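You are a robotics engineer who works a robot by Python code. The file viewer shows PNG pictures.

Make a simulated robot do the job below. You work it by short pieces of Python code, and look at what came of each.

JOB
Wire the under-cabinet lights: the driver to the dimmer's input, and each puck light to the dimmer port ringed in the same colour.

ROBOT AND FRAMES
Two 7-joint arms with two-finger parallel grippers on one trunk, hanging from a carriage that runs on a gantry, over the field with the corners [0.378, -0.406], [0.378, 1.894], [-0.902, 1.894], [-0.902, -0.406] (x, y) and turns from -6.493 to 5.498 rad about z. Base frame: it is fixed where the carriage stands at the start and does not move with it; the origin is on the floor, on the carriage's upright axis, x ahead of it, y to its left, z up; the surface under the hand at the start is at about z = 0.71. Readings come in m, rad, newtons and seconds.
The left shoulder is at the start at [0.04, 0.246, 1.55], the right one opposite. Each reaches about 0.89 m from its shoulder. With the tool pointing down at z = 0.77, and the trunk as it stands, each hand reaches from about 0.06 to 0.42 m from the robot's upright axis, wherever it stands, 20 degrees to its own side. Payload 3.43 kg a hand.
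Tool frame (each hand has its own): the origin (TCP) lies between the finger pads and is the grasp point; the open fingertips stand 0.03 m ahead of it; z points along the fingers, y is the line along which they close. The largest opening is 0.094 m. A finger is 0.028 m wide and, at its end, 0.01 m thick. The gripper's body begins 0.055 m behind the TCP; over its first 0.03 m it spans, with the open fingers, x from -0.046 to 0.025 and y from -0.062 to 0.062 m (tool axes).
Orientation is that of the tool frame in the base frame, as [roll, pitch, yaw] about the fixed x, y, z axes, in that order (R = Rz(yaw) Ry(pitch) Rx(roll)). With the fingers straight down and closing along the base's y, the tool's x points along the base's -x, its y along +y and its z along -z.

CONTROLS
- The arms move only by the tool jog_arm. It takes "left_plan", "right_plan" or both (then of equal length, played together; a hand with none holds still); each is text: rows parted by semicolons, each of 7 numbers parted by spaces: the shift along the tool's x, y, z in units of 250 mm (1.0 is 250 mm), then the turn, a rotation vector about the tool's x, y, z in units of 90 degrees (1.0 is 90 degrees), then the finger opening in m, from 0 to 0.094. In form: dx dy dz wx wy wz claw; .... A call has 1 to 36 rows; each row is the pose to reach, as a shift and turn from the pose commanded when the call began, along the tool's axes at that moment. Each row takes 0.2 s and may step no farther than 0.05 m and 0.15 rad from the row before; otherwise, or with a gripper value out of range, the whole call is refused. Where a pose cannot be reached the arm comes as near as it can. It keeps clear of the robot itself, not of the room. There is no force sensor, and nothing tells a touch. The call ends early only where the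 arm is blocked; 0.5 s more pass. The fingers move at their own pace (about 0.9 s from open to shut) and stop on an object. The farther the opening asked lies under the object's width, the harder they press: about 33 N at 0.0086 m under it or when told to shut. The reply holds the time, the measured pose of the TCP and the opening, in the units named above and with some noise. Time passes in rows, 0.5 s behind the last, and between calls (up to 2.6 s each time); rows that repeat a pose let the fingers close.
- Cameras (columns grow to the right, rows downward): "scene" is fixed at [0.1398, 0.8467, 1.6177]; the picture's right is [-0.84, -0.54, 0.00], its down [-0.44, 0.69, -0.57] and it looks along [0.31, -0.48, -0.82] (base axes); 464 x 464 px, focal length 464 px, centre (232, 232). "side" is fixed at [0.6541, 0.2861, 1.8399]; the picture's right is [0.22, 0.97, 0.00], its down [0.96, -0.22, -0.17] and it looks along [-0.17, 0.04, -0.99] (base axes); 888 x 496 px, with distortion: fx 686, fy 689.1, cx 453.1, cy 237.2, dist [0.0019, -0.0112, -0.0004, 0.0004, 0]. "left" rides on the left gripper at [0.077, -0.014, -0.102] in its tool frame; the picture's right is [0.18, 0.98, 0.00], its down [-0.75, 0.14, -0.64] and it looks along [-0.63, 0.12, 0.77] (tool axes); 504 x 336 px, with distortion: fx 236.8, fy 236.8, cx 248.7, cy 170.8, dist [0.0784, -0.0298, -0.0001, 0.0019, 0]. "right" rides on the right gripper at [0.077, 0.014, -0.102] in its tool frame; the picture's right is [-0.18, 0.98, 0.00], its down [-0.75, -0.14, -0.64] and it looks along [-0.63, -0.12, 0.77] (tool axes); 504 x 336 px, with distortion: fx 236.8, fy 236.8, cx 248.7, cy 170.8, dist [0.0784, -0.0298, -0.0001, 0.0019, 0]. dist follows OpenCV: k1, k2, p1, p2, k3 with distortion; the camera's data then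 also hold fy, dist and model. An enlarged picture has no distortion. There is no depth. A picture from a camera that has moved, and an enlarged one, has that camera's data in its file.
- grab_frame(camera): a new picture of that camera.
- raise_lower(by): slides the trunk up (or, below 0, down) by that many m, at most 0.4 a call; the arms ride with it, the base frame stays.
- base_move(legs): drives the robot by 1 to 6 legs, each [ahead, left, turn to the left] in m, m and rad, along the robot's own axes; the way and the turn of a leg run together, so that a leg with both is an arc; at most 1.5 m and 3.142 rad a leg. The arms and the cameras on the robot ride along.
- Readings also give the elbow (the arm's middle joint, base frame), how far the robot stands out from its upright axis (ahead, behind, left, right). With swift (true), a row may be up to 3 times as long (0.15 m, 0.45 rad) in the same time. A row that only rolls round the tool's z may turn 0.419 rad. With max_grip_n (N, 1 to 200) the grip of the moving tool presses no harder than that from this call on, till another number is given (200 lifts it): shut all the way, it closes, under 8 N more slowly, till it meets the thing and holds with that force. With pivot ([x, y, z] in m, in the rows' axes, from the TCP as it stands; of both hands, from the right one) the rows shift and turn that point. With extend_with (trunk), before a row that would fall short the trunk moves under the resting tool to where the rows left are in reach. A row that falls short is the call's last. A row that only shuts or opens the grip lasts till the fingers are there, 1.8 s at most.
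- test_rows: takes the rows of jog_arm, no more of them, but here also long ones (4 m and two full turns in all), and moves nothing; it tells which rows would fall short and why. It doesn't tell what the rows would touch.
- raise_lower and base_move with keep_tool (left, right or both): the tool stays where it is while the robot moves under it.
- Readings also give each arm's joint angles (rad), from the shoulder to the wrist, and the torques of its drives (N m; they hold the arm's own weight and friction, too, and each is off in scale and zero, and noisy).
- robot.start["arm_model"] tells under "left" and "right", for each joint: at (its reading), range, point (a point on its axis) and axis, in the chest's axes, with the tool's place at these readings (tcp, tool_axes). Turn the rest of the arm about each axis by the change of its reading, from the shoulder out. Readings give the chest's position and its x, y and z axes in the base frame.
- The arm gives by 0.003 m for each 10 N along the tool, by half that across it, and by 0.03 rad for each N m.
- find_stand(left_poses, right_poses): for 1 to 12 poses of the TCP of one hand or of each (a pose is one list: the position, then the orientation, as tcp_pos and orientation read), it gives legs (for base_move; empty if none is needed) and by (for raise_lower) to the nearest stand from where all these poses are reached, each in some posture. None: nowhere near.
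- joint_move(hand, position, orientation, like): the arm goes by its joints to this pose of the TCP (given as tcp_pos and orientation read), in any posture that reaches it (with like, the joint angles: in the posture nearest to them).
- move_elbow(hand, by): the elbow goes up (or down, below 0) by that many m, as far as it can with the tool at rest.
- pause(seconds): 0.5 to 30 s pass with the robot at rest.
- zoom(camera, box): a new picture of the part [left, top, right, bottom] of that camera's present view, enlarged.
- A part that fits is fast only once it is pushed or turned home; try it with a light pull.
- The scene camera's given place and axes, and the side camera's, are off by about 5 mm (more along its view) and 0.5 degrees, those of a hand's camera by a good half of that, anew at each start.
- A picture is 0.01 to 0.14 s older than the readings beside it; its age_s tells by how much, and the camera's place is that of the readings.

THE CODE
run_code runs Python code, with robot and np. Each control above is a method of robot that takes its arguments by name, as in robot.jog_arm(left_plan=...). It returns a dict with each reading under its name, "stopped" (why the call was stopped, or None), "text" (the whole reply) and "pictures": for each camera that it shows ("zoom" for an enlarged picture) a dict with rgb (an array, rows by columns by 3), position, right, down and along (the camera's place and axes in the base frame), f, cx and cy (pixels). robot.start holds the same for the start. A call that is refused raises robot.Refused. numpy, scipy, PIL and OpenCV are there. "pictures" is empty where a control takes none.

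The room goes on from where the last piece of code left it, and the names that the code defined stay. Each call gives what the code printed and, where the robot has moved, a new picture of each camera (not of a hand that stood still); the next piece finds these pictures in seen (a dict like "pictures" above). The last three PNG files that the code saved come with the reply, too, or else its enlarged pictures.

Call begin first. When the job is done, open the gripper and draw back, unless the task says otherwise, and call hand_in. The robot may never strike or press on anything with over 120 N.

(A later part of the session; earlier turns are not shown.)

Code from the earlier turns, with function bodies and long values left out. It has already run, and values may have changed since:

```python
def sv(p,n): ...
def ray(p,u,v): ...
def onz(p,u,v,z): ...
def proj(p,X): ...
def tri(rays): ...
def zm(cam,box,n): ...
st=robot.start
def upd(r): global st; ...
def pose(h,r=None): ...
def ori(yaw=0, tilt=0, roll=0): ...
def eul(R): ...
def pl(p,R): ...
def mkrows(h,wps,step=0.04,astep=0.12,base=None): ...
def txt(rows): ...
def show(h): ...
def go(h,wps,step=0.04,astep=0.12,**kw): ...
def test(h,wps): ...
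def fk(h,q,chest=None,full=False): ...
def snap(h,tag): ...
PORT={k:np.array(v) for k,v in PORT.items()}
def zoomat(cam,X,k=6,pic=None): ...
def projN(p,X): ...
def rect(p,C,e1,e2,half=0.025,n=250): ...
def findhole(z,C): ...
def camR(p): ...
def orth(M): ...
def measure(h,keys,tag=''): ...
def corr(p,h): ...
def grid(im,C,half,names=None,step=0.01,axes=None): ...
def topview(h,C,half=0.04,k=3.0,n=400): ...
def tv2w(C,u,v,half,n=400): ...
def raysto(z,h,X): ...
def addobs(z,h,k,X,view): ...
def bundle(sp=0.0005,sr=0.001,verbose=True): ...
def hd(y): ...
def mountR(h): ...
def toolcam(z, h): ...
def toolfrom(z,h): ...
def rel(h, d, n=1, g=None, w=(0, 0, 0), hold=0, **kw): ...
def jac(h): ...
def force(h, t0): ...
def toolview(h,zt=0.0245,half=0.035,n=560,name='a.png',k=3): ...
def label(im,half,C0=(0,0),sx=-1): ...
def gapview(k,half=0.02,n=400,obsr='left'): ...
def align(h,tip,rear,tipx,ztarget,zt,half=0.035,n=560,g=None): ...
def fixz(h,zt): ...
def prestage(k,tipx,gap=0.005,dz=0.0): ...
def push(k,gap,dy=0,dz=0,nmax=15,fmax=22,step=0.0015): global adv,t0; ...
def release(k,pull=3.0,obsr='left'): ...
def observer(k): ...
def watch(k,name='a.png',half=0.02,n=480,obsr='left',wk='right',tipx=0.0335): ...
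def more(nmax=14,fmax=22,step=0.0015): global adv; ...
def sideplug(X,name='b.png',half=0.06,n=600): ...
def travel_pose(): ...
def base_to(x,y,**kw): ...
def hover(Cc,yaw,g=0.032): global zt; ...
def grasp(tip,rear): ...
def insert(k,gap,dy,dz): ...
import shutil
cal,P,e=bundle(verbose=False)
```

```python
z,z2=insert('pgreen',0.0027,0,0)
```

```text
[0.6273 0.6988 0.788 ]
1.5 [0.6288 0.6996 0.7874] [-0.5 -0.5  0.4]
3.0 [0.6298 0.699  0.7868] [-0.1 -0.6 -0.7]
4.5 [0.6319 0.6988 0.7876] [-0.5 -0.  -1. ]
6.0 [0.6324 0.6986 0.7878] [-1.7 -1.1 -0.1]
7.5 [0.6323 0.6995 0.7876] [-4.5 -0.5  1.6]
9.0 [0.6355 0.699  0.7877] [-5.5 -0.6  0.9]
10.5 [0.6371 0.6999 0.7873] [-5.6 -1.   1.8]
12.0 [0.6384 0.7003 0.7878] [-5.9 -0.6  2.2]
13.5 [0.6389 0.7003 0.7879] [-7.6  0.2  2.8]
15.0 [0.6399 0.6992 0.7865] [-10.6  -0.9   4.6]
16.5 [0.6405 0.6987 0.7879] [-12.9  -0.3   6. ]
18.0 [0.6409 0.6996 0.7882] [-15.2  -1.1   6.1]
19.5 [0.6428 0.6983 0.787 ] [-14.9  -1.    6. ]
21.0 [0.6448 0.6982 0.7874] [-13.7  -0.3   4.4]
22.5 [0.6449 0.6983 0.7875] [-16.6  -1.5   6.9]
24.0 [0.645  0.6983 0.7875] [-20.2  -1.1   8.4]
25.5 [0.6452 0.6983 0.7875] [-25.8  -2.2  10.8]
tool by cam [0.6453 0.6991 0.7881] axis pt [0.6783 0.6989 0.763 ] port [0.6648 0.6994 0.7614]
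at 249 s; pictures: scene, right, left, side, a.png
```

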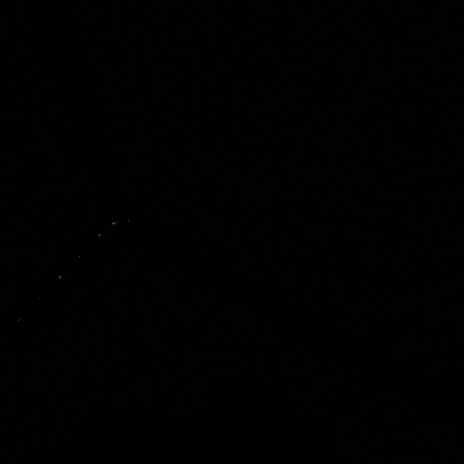

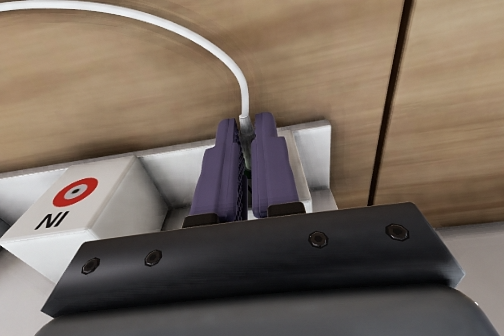

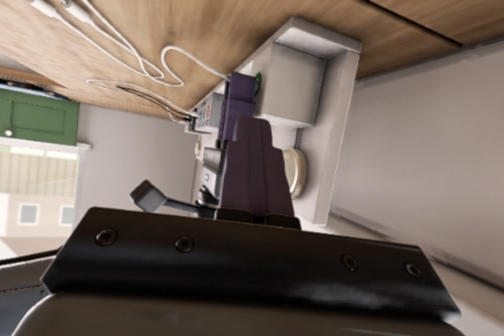

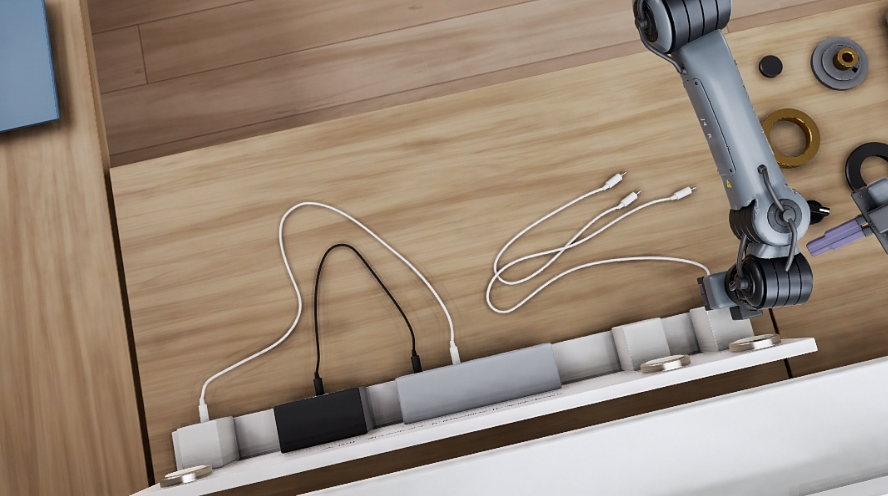

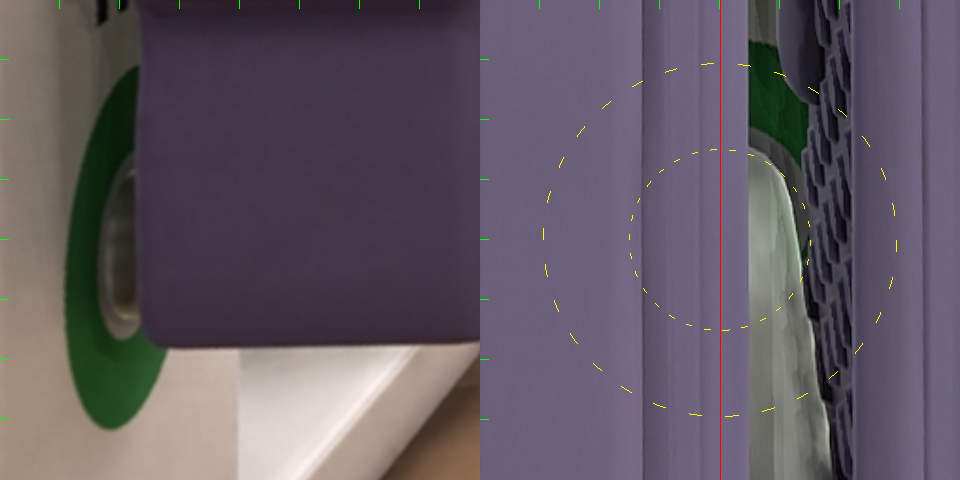

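```python
release('pgreen'); shutil.copy('a.png','b.png')
travel_pose(); base_to(0.16,0.90)
hover([0.4755,0.7155,0.7175],103)
```

```text
eased [0.6447 0.6983 0.787 ] [ 1.3 -0.7 -2.7]
pull [0.6447 0.6983 0.787 ] [ 4.6  0.  -4.4]
[0.6447 0.6983 0.787 ] [-0.2  0.2 -1.5]
right [0.6414 0.6996 0.8363] z [-0.001   0.0006 -1.    ] y [-0.0006  1.      0.0006] open 0.0296 q [ 0.188 -0.056 -0.272  1.367  0.367 -1.566 -0.093]
base [0.1608, 0.9026, -0.009] [0.161, 0.9003, 1.3872]
every row is in reach
right [0.4781 0.709  0.7661] z [-0.0042 -0.002  -1.    ] y [-0.9735 -0.2287  0.0046] open 0.0324 q [-0.255  0.117 -0.183  1.66  -0.339 -1.382 -1.265]
at 263 s; pictures: scene, right, left, side, b.png, a.png
```

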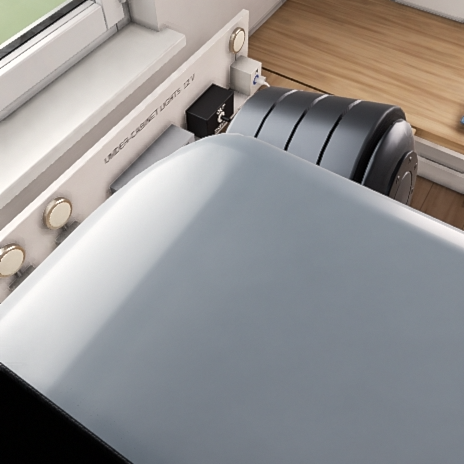

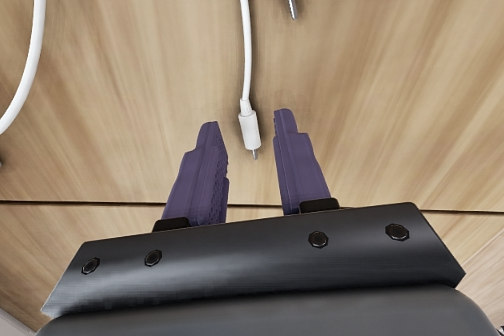

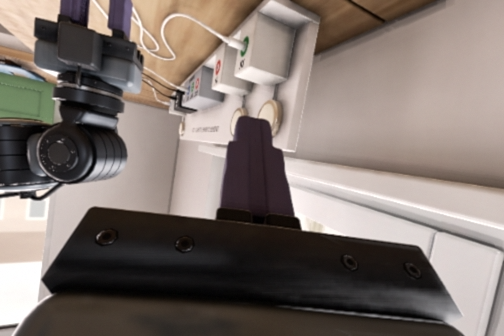

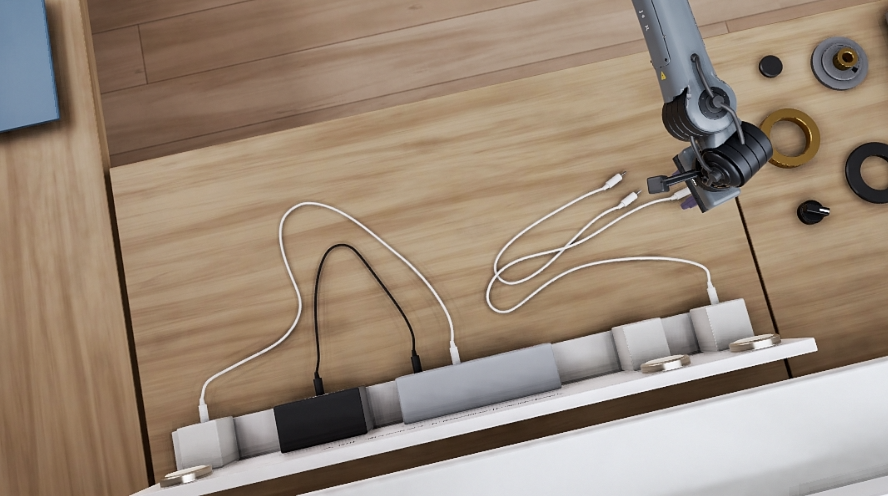

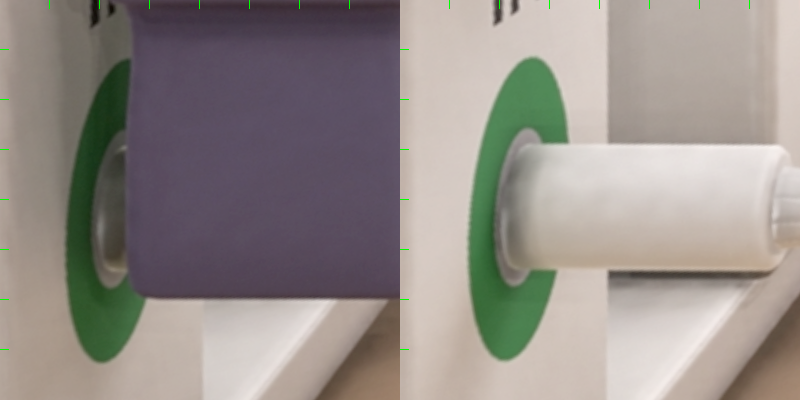

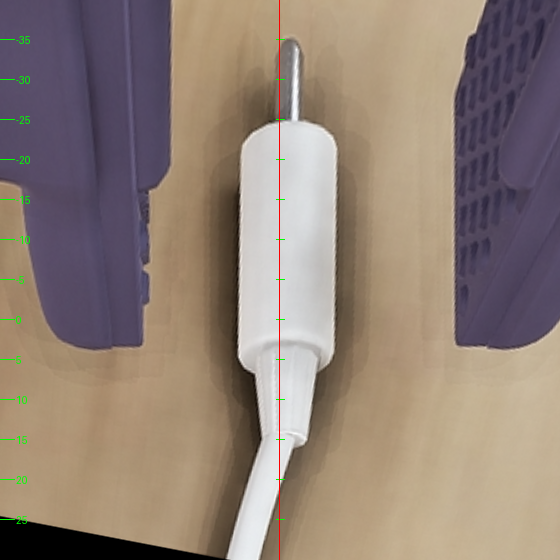

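```python
grasp((290,38),(286,358))
rel('right',[0,-0.005,0.05],4)
go('right',[([0.48,0.66,0.89],ori(95))],step=0.025); show('right')
r=upd(robot.raise_lower(by=0.07)); show('right')
r=upd(robot.base_move(legs=[[-0.06,-0.22,0]])); show('right'); print(st['chest position'])
```

```text
plug tip [0.4707 0.7434 0.7175] yaw 102.50750265984172
z 0.7431 0.7437 0.7438
z 0.7425 0.742 0.7432
right [0.4762 0.7091 0.7425] z [ 0.0004  0.0011 -1.    ] y [-0.9772 -0.2122 -0.0006] open 0.0105 q [-0.232  0.136 -0.218  1.58  -0.311 -1.309 -1.246]
right [0.4799 0.66   0.8895] z [ 0.0067 -0.0014 -1.    ] y [-0.9959 -0.0897 -0.0066] open 0.0105 q [-0.325 -0.087  0.099  2.053 -0.347 -1.724 -1.443]
right [0.4794 0.6603 0.9591] z [ 0.0067 -0.0014 -1.    ] y [-0.9959 -0.0897 -0.0066] open 0.0105 q [-0.323 -0.098  0.113  2.049 -0.389 -1.721 -1.421]
right [0.4194 0.4414 0.9606] z [ 0.0057 -0.0005 -1.    ] y [-0.9957 -0.0927 -0.0056] open 0.0105 q [-0.323 -0.099  0.113  2.051 -0.389 -1.723 -1.421]
[0.1, 0.6793, 1.4582]
at 272 s; pictures: scene, right, left, side, a.png
```

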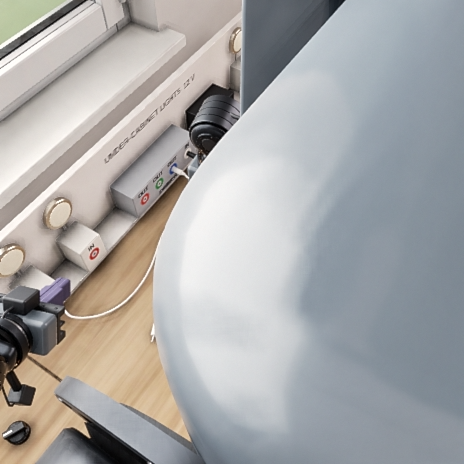

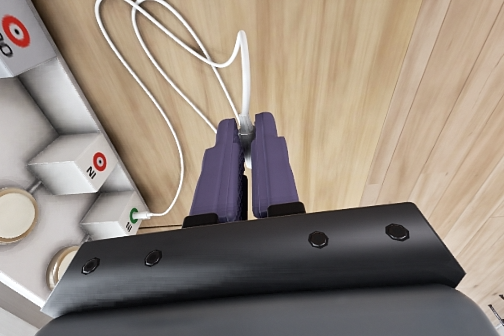

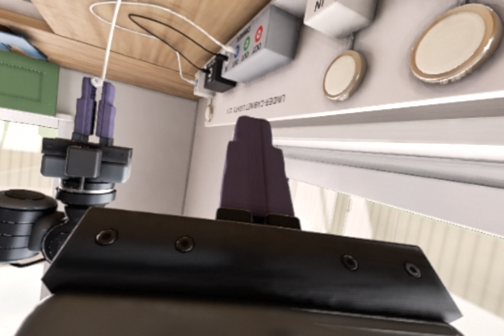

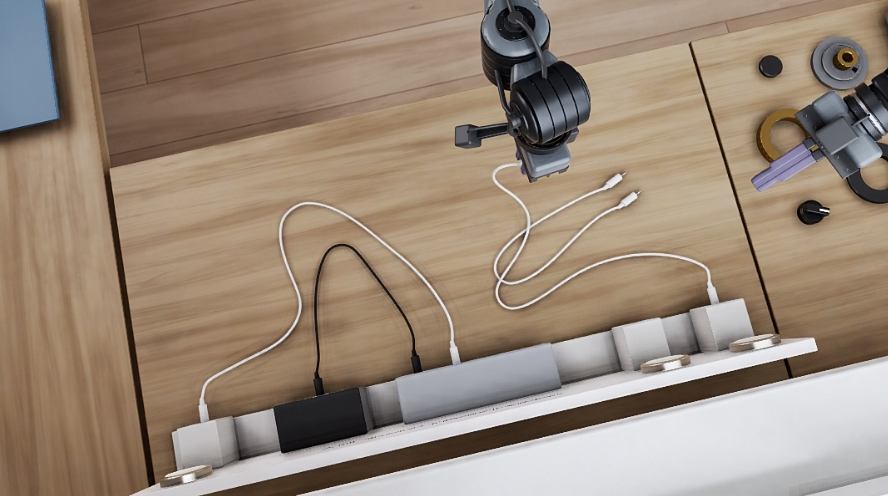

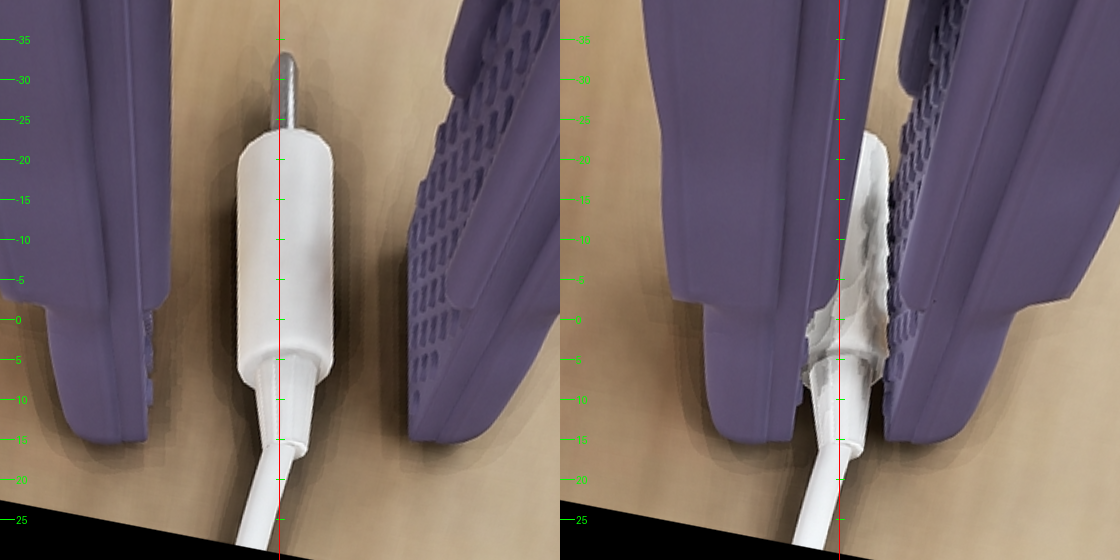

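```python
r=upd(robot.base_move(legs=[[0.0,-0.20,0]])); show('right')
go('right',[([0.42,0.20,0.95],ori(45)),([0.43,0.19,0.93],ori(0))],step=0.02); show('right')
r=upd(robot.raise_lower(by=-0.07)); show('right'); print(st['chest position'])
```

```text
right [0.419  0.2399 0.959 ] z [ 0.0057 -0.0005 -1.    ] y [-0.9957 -0.0927 -0.0056] open 0.0105 q [-0.323 -0.099  0.113  2.051 -0.389 -1.723 -1.421]
right [0.4301 0.1895 0.9314] z [-0.     -0.0046 -1.    ] y [ 0.0026  1.     -0.0046] open 0.0105 q [-0.291  0.003  0.063  1.943  0.215 -1.653 -0.274]
right [0.4302 0.1892 0.8601] z [-0.002  -0.0056 -1.    ] y [-0.0026  1.     -0.0056] open 0.0105 q [-0.293  0.     0.066  1.937  0.199 -1.648 -0.267]
[0.099, 0.4776, 1.3873]
at 279 s; pictures: scene, right, left, side
```

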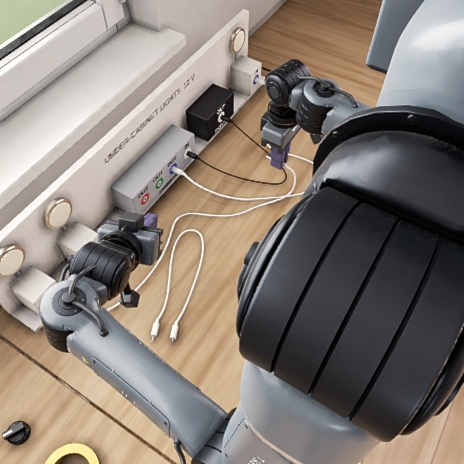

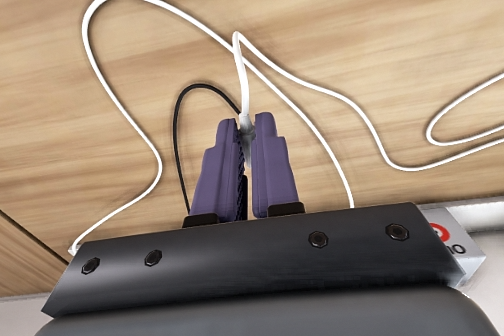

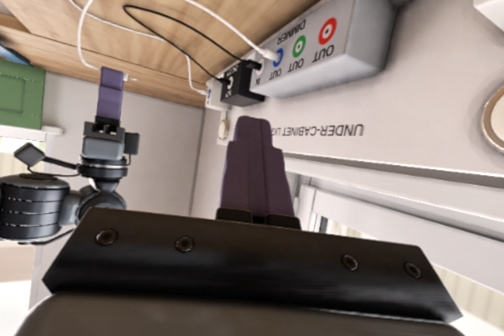

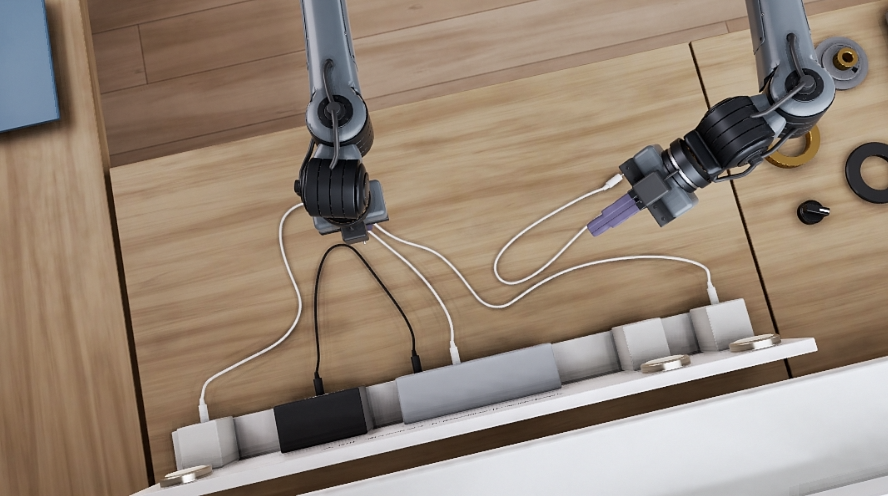

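```python
go('right',[([0.47,0.25,0.82],ori(0))],step=0.02)
base_to(0.16,0.485); show('right')
go('right',[([0.575,PORT['green'][1],0.80],ori(0))],step=0.015)
observer('green')
prestage('green',0.0323,0.005,dz=0.001)
z,z2=watch('green')
```

```text
base [0.1602, 0.4868, -0.008] [0.1601, 0.486, 1.3886]
right [0.5287 0.2583 0.822 ] z [ 0.004  -0.0006 -1.    ] y [-0.0006  1.     -0.0006] open 0.0105 q [-0.178  0.014 -0.105  1.73   0.232 -1.546 -0.129]
left [0.618  0.4952 0.8469] z [ 0.1981 -0.7943 -0.5743] y [0.9705 0.2409 0.0015] open 0.0 q [ 0.185  0.115 -0.234  1.206 -1.07  -0.377 -0.133]
right [0.628  0.3397 0.7861] z [ 0.002  -0.0006 -1.    ] y [-0.0006  1.     -0.0006] open 0.0105 q [ 0.157 -0.075 -0.232  1.257  0.246 -1.421 -0.005]
tool by cam [0.6266 0.3389 0.7866] axis pt [0.6601 0.3389 0.7621] port [0.6651 0.3394 0.7614]
at 287 s; pictures: scene, right, left, side, a.png
```

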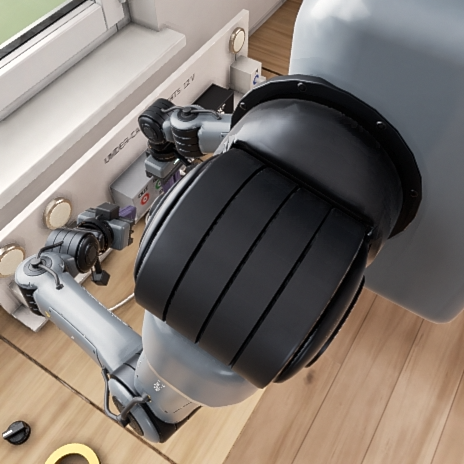

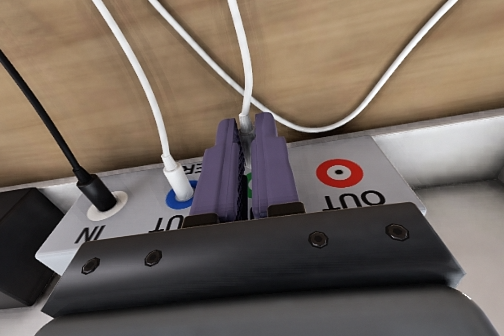

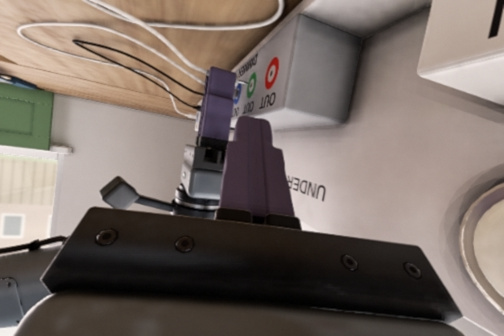

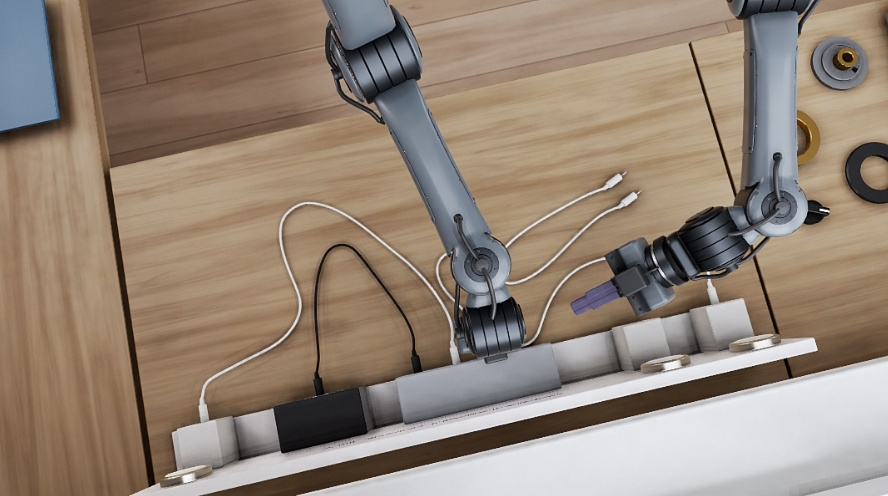

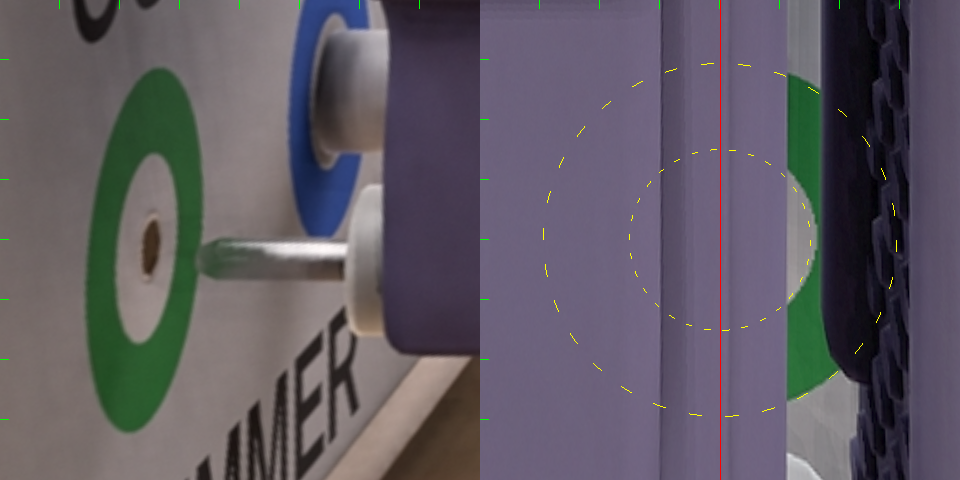

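```python
rel('right',[0.001,-0.0003,0.0009],1,hold=2)
z,z2=watch('green')
```

```text
tool by cam [0.6285 0.3379 0.7879] axis pt [0.662  0.3379 0.7635] port [0.6651 0.3394 0.7614]
at 288 s; pictures: scene, side, a.png
```

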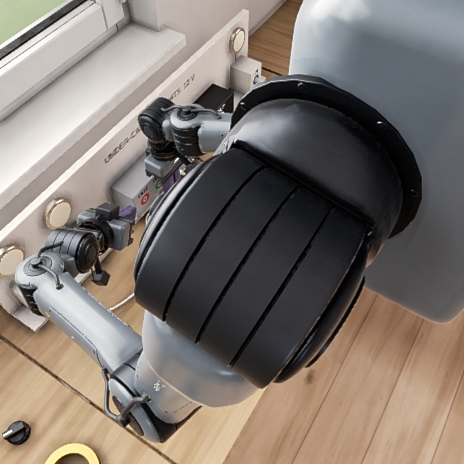

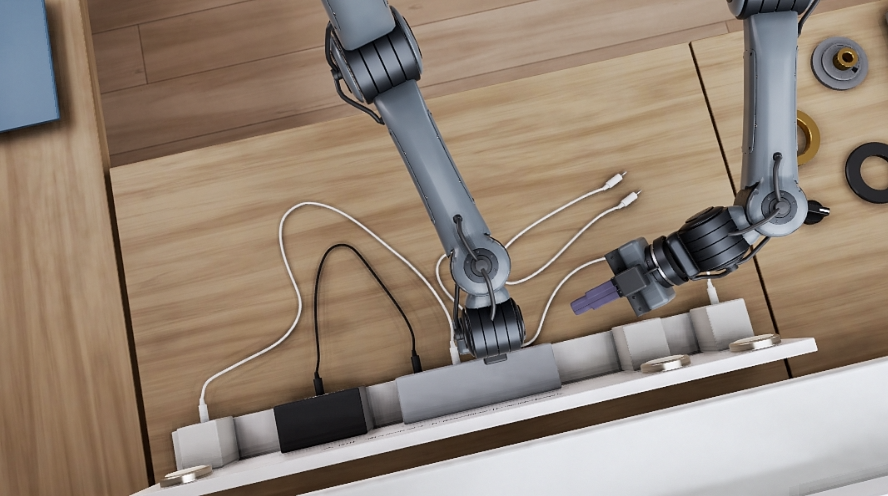

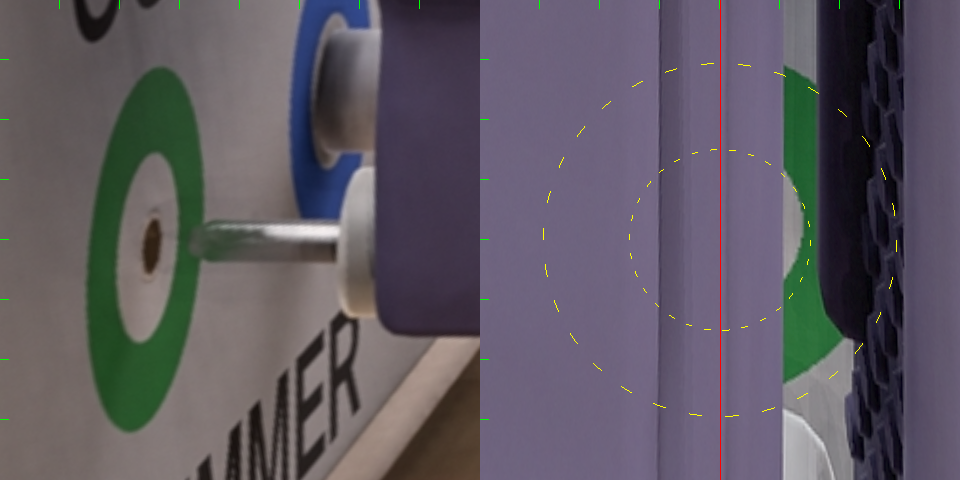

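```python
z,z2=insert('green',0.0033,0.0005,-0.0002)
```

```text
[0.6306 0.3397 0.7884]
1.5 [0.6313 0.3389 0.7881] [ 0.2  0.2 -0.6]
3.0 [0.631  0.3389 0.7884] [-0.4 -0.   0.3]
4.5 [0.6313 0.3391 0.7888] [-0.9 -0.6 -1.5]
6.0 [0.6347 0.339  0.788 ] [-2.8 -0.7  0.2]
7.5 [0.6357 0.339  0.789 ] [-6.  -0.6  1.5]
9.0 [0.636  0.3391 0.789 ] [-6.9 -0.2  1.8]
10.5 [0.6395 0.338  0.7879] [-6.5 -0.9  1.7]
12.0 [0.6396 0.338  0.7879] [-6.8 -0.4  1.9]
13.5 [0.6396 0.34   0.7879] [-9.7  0.   3.4]
15.0 [0.6408 0.3398 0.7879] [-12.2   0.4   5. ]
16.5 [0.6421 0.3394 0.7874] [-16.   -1.    6.4]
18.0 [0.6441 0.34   0.7892] [-12.7  -0.5   4.3]
19.5 [0.644  0.3396 0.7883] [-14.8  -0.1   5.2]
21.0 [0.6449 0.3398 0.788 ] [-15.3  -0.5   5.1]
22.5 [0.645  0.3399 0.788 ] [-19.8   0.    8. ]
24.0 [0.6451 0.3399 0.7881] [-22.3  -1.3   9.9]
tool by cam [0.6473 0.3392 0.7877] axis pt [0.6805 0.3391 0.7627] port [0.6651 0.3394 0.7614]
at 298 s; pictures: scene, right, side, a.png
```

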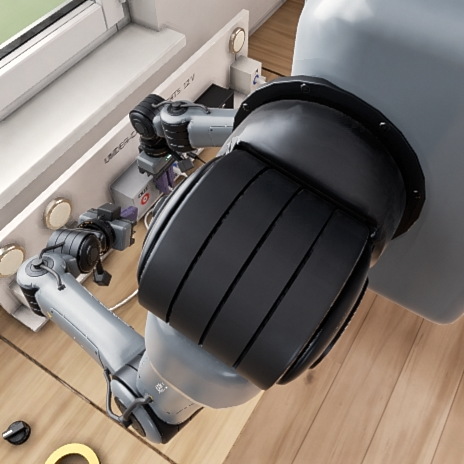

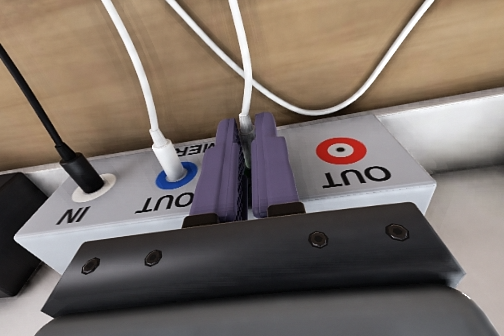

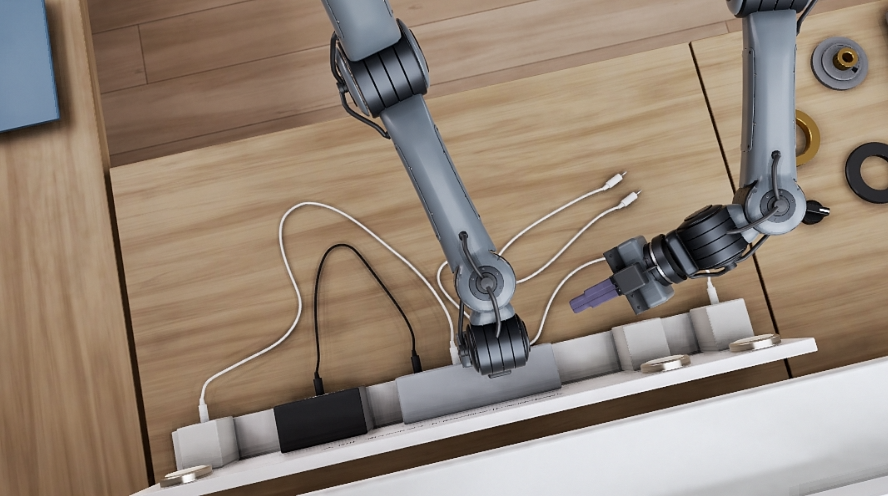

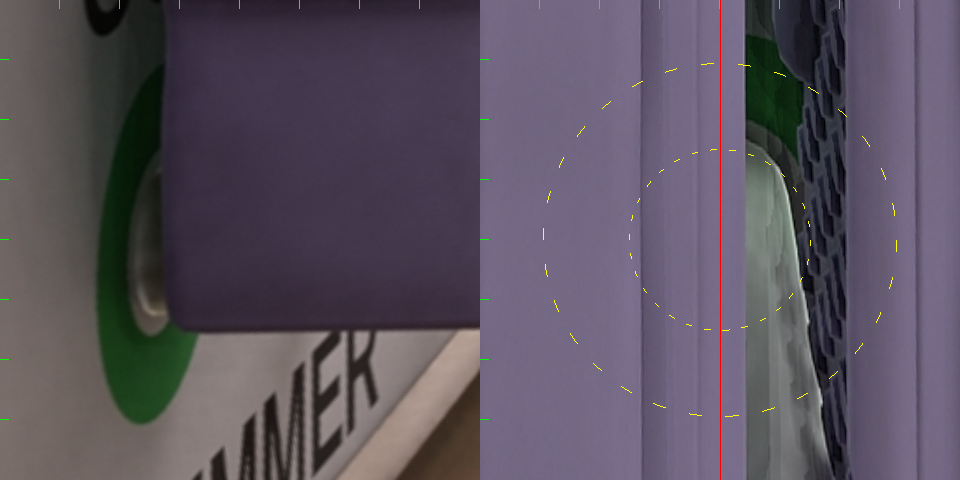

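```python
release('green'); shutil.copy('a.png','b.png')
travel_pose(); base_to(0.16,0.82)
hover([0.4655,0.625,0.7175],115)
```

```text
eased [0.6448 0.3399 0.7878] [-4.8 -0.5  0.1]
pull [0.6447 0.3399 0.7878] [-1.2  0.3 -1.1]
pull [0.6446 0.3399 0.7877] [ 2.6  0.2 -2.5]
pull [0.6446 0.3399 0.7877] [ 3.3  0.5 -2.9]
[0.6447 0.3399 0.7877] [ 0.3  0.4 -1.8]
right [0.642  0.3399 0.838 ] z [-0.     -0.0006 -1.    ] y [ 0.0006  1.     -0.0006] open 0.0297 q [ 0.185 -0.051 -0.262  1.372  0.262 -1.564  0.003]
base [0.1599, 0.8237, -0.002] [0.1598, 0.8224, 1.388]
every row is in reach
right [0.4658 0.6207 0.7647] z [ 0.0002  0.0034 -1.    ] y [-0.9061 -0.423  -0.0016] open 0.0317 q [-0.272  0.161 -0.155  1.67  -0.518 -1.342 -1.307]
at 314 s; pictures: scene, right, left, side, b.png, a.png
```

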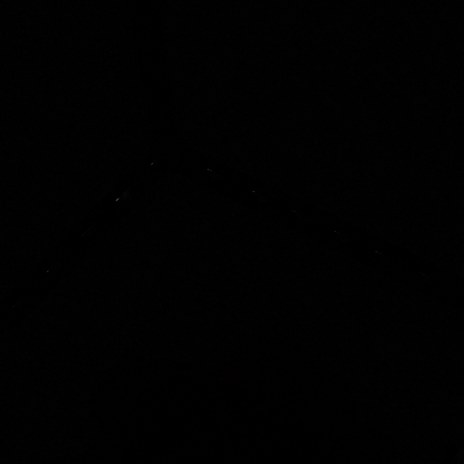

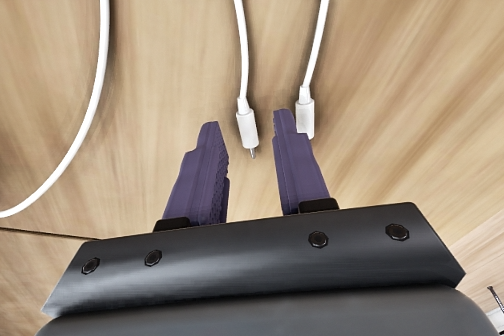

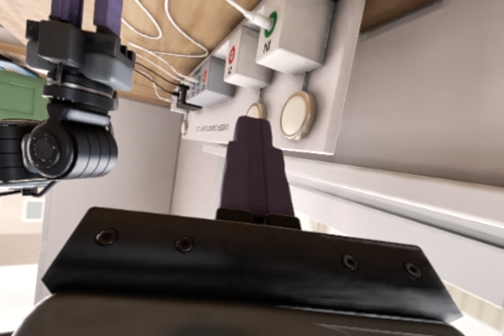

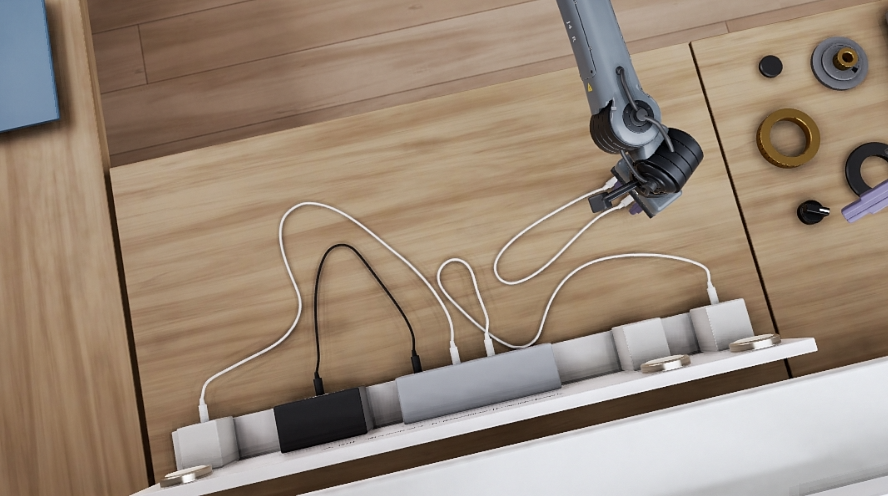

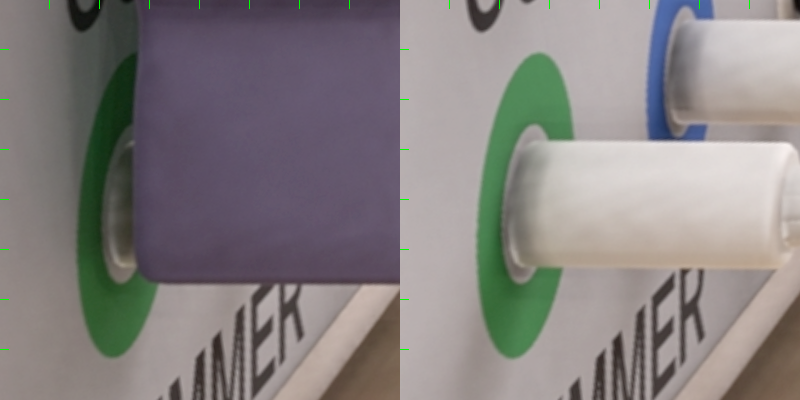

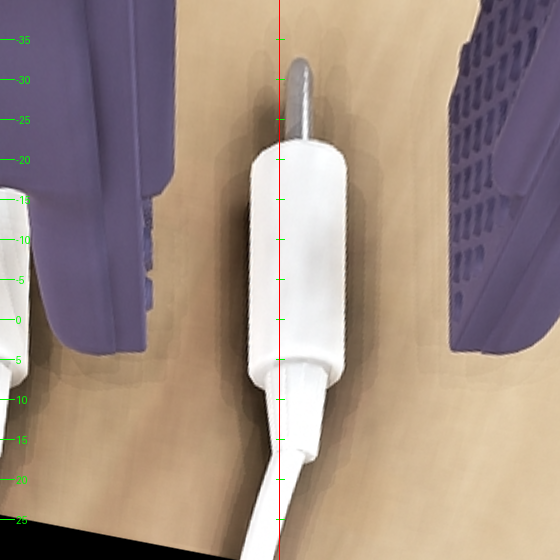

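```python
grasp((299.5,58),(296,375))
rel('right',[0,-0.005,0.05],4)
go('right',[([0.47,0.59,0.87],ori(85))],step=0.025)
r=upd(robot.base_move(legs=[[-0.06,-0.22,0]])); show('right')
go('right',[([0.42,0.33,0.87],ori(30)),([0.45,0.35,0.84],ori(0))],step=0.02); show('right'); print(st['chest position'])
```

```text
plug tip [0.4539 0.6514 0.7176] yaw 114.39400641452072
z 0.7441 0.7438 0.7429
z 0.7419 0.7425 0.7407
right [0.469  0.6178 0.7418] z [-0.0056 -0.0036 -1.    ] y [-0.9099 -0.4149  0.0066] open 0.0105 q [-0.232  0.188 -0.208  1.578 -0.475 -1.285 -1.295]
right [0.4089 0.37   0.8696] z [ 0.0024 -0.0022 -1.    ] y [-0.996   0.0891 -0.0026] open 0.0105 q [-0.351 -0.082  0.105  2.009 -0.463 -1.658 -1.148]
right [0.4504 0.3522 0.8417] z [-0.      0.0006 -1.    ] y [-0.0006  1.      0.0006] open 0.0105 q [-0.239  0.005 -0.016  1.836  0.133 -1.597 -0.117]
[0.101, 0.6035, 1.3886]
at 324 s; pictures: scene, right, left, side, a.png
```

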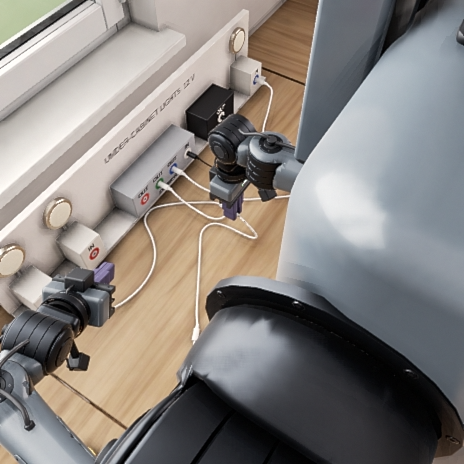

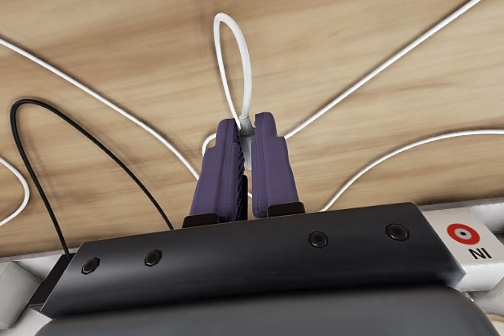

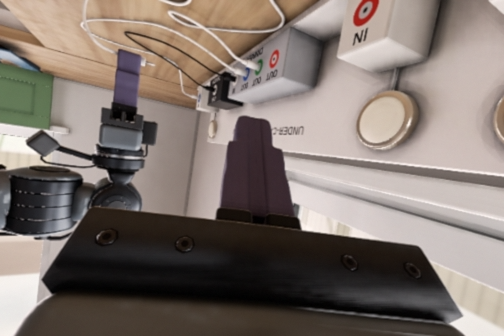

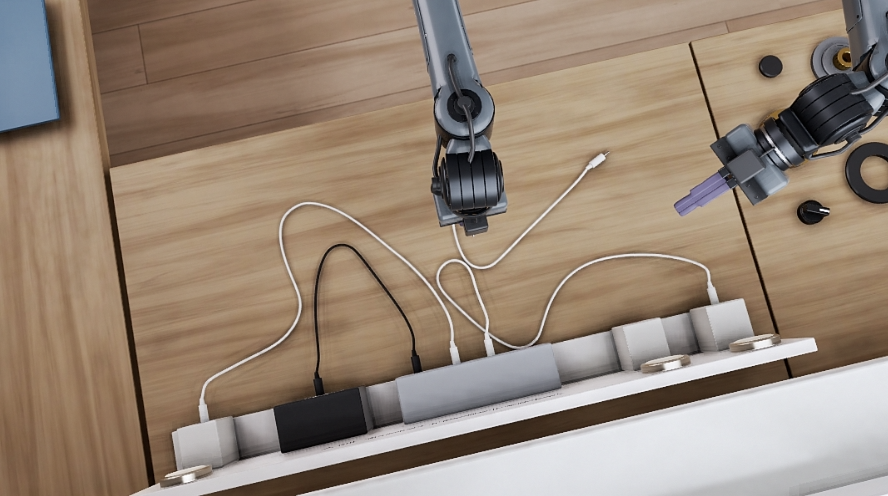

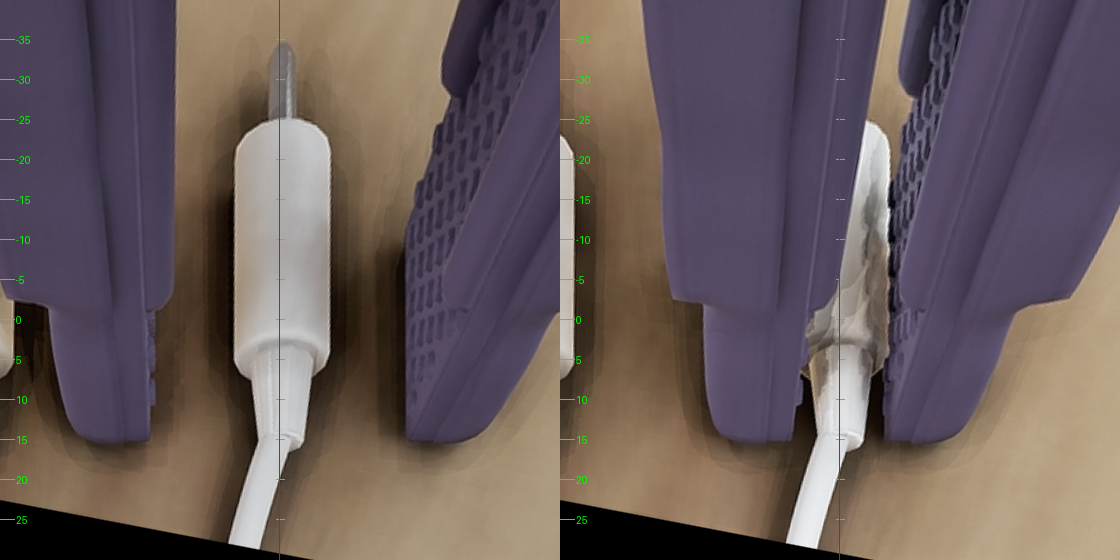

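```python
go('right',[([0.51,PORT['red'][1],0.82],ori(0))],step=0.015)
base_to(0.16,0.54,keep_tool='right'); show('right')
go('right',[([0.575,PORT['red'][1],0.80],ori(0))],step=0.015)
observer('red')
prestage('red',0.0335,0.005,dz=0.001)
z,z2=watch('red')
```

```text
base [0.1589, 0.5451, -0.006] [0.1599, 0.5408, 1.3886]
right [0.5103 0.3953 0.8186] z [-0.      0.0006 -1.    ] y [-0.0026  1.      0.0006] open 0.0105 q [-0.176  0.056 -0.353  1.728  0.237 -1.541  0.115]
left [0.6164 0.5518 0.8467] z [ 0.2011 -0.7918 -0.5768] y [ 0.9692  0.2463 -0.0002] open 0.0 q [ 0.173  0.119 -0.237  1.225 -1.061 -0.382 -0.122]
right [0.6247 0.3949 0.7866] z [-0.      0.0006 -1.    ] y [-0.0026  1.      0.0006] open 0.0105 q [ 0.152 -0.065 -0.23   1.264  0.168 -1.422  0.066]
tool by cam [0.6251 0.395  0.7851] axis pt [0.6586 0.3951 0.7606] port [0.6649 0.3945 0.7615]
at 333 s; pictures: scene, right, left, side, a.png
```

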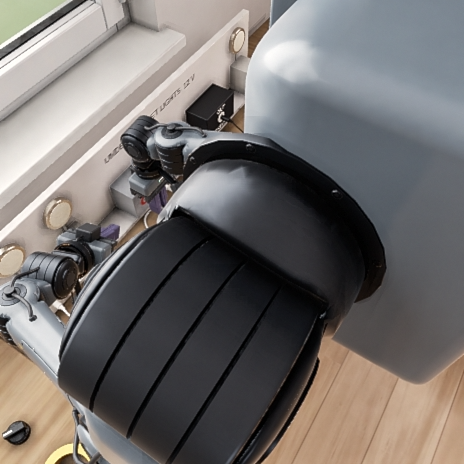

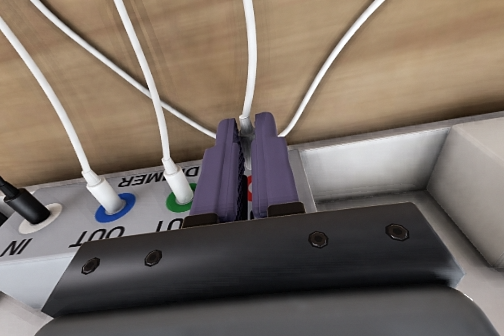

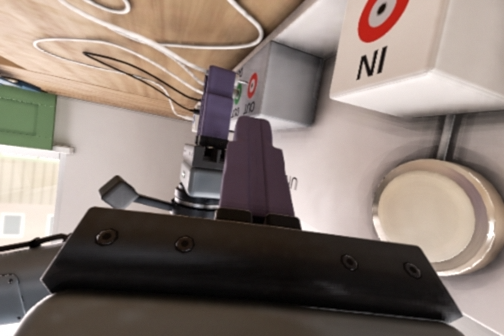

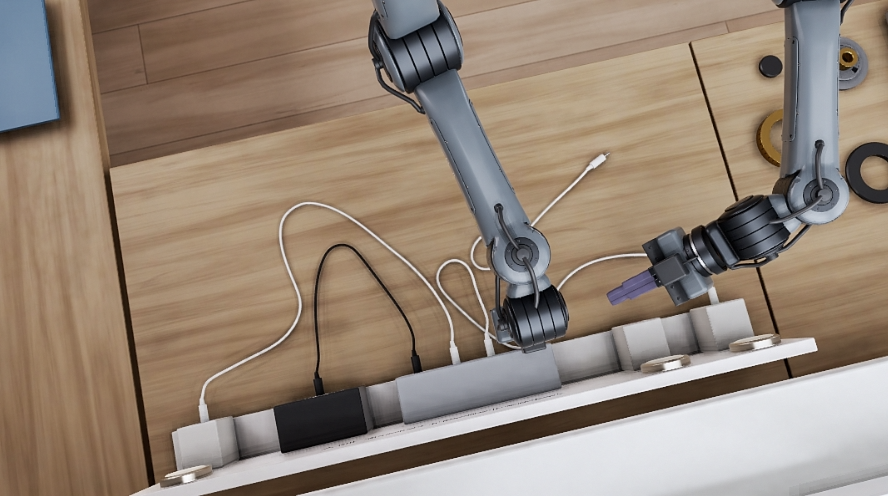

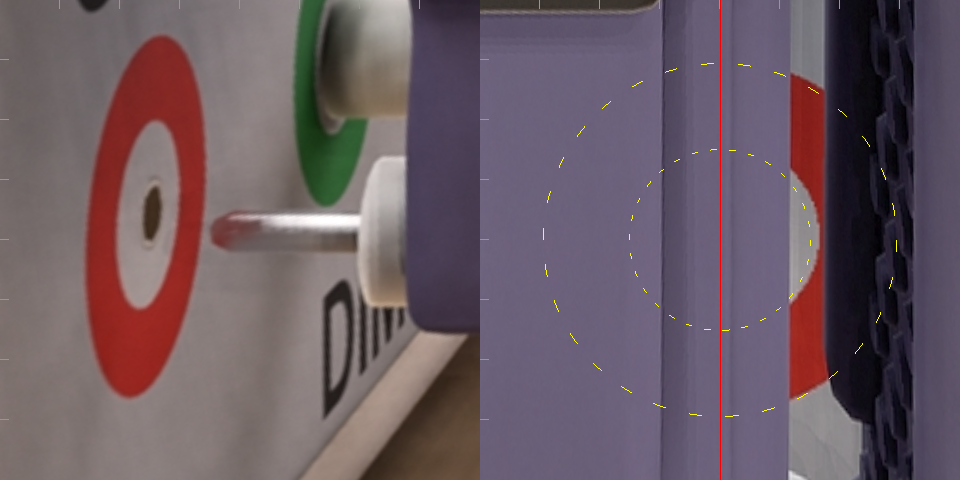

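```python
rel('right',[0.002,-0.0002,0.0012],1,hold=2)
z,z2=watch('red')
```

```text
tool by cam [0.6278 0.394  0.7871] axis pt [0.6613 0.3942 0.7626] port [0.6649 0.3945 0.7615]
at 334 s; pictures: scene, side, a.png
```

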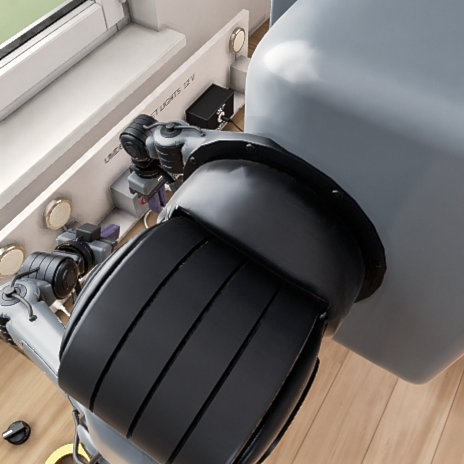

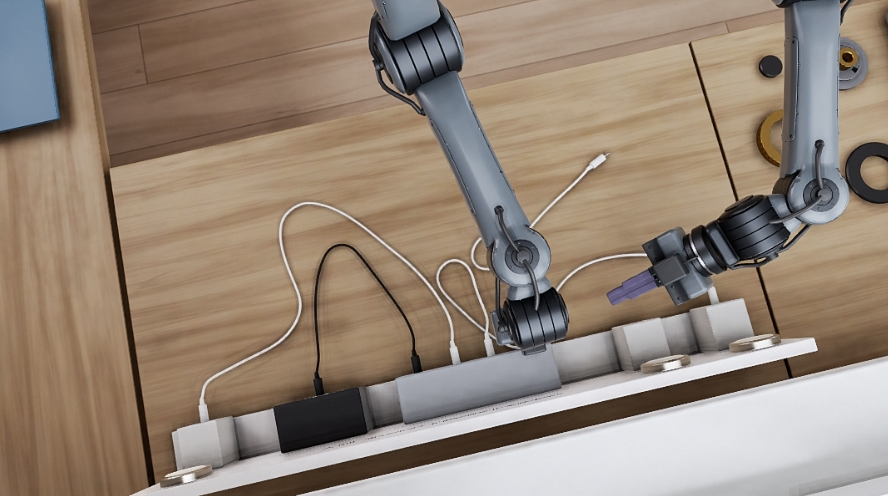

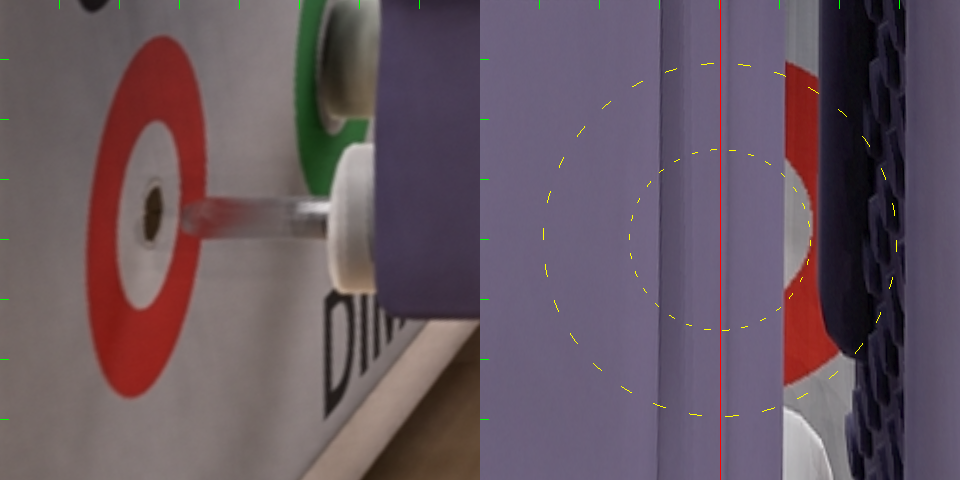

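```python
z,z2=insert('red',0.0025,0,0.0002)
```

```text
[0.6284 0.3936 0.7875]
1.5 [0.6302 0.3952 0.7875] [-0.3 -0.7 -0.1]
3.0 [0.631  0.3939 0.7872] [-0.9 -0.6  0.8]
4.5 [0.6322 0.395  0.787 ] [-1.8 -0.8 -0.9]
6.0 [0.6346 0.3943 0.7877] [-3.1 -2.2  2. ]
7.5 [0.6342 0.394  0.7878] [-5.2 -1.5  2.3]
9.0 [0.6347 0.394  0.7879] [-5.7 -1.5  1.3]
10.5 [0.6376 0.3939 0.7883] [-4.9 -1.7  0.5]
12.0 [0.6381 0.394  0.7883] [-6.1 -1.8  1.7]
13.5 [0.6393 0.3933 0.7876] [-8.6 -1.7  3.1]
15.0 [0.6387 0.3939 0.7877] [-11.8  -2.4   5.6]
16.5 [0.639  0.3938 0.7877] [-13.   -1.6   5.5]
18.0 [0.642  0.3934 0.7871] [-16.7  -2.3  10.2]
19.5 [0.6436 0.3954 0.7883] [-14.7  -3.3   5.7]
21.0 [0.6443 0.3937 0.7883] [-14.3  -2.7   5.3]
22.5 [0.6447 0.3937 0.7883] [-17.6  -2.9   6.5]
24.0 [0.6448 0.3937 0.7884] [-20.1  -1.7   7.1]
25.5 [0.6448 0.3937 0.7884] [-23.7  -1.3   9.4]
tool by cam [0.6443 0.3952 0.7886] axis pt [0.6774 0.3952 0.7635] port [0.6649 0.3945 0.7615]
at 344 s; pictures: scene, right, left, side, a.png
```

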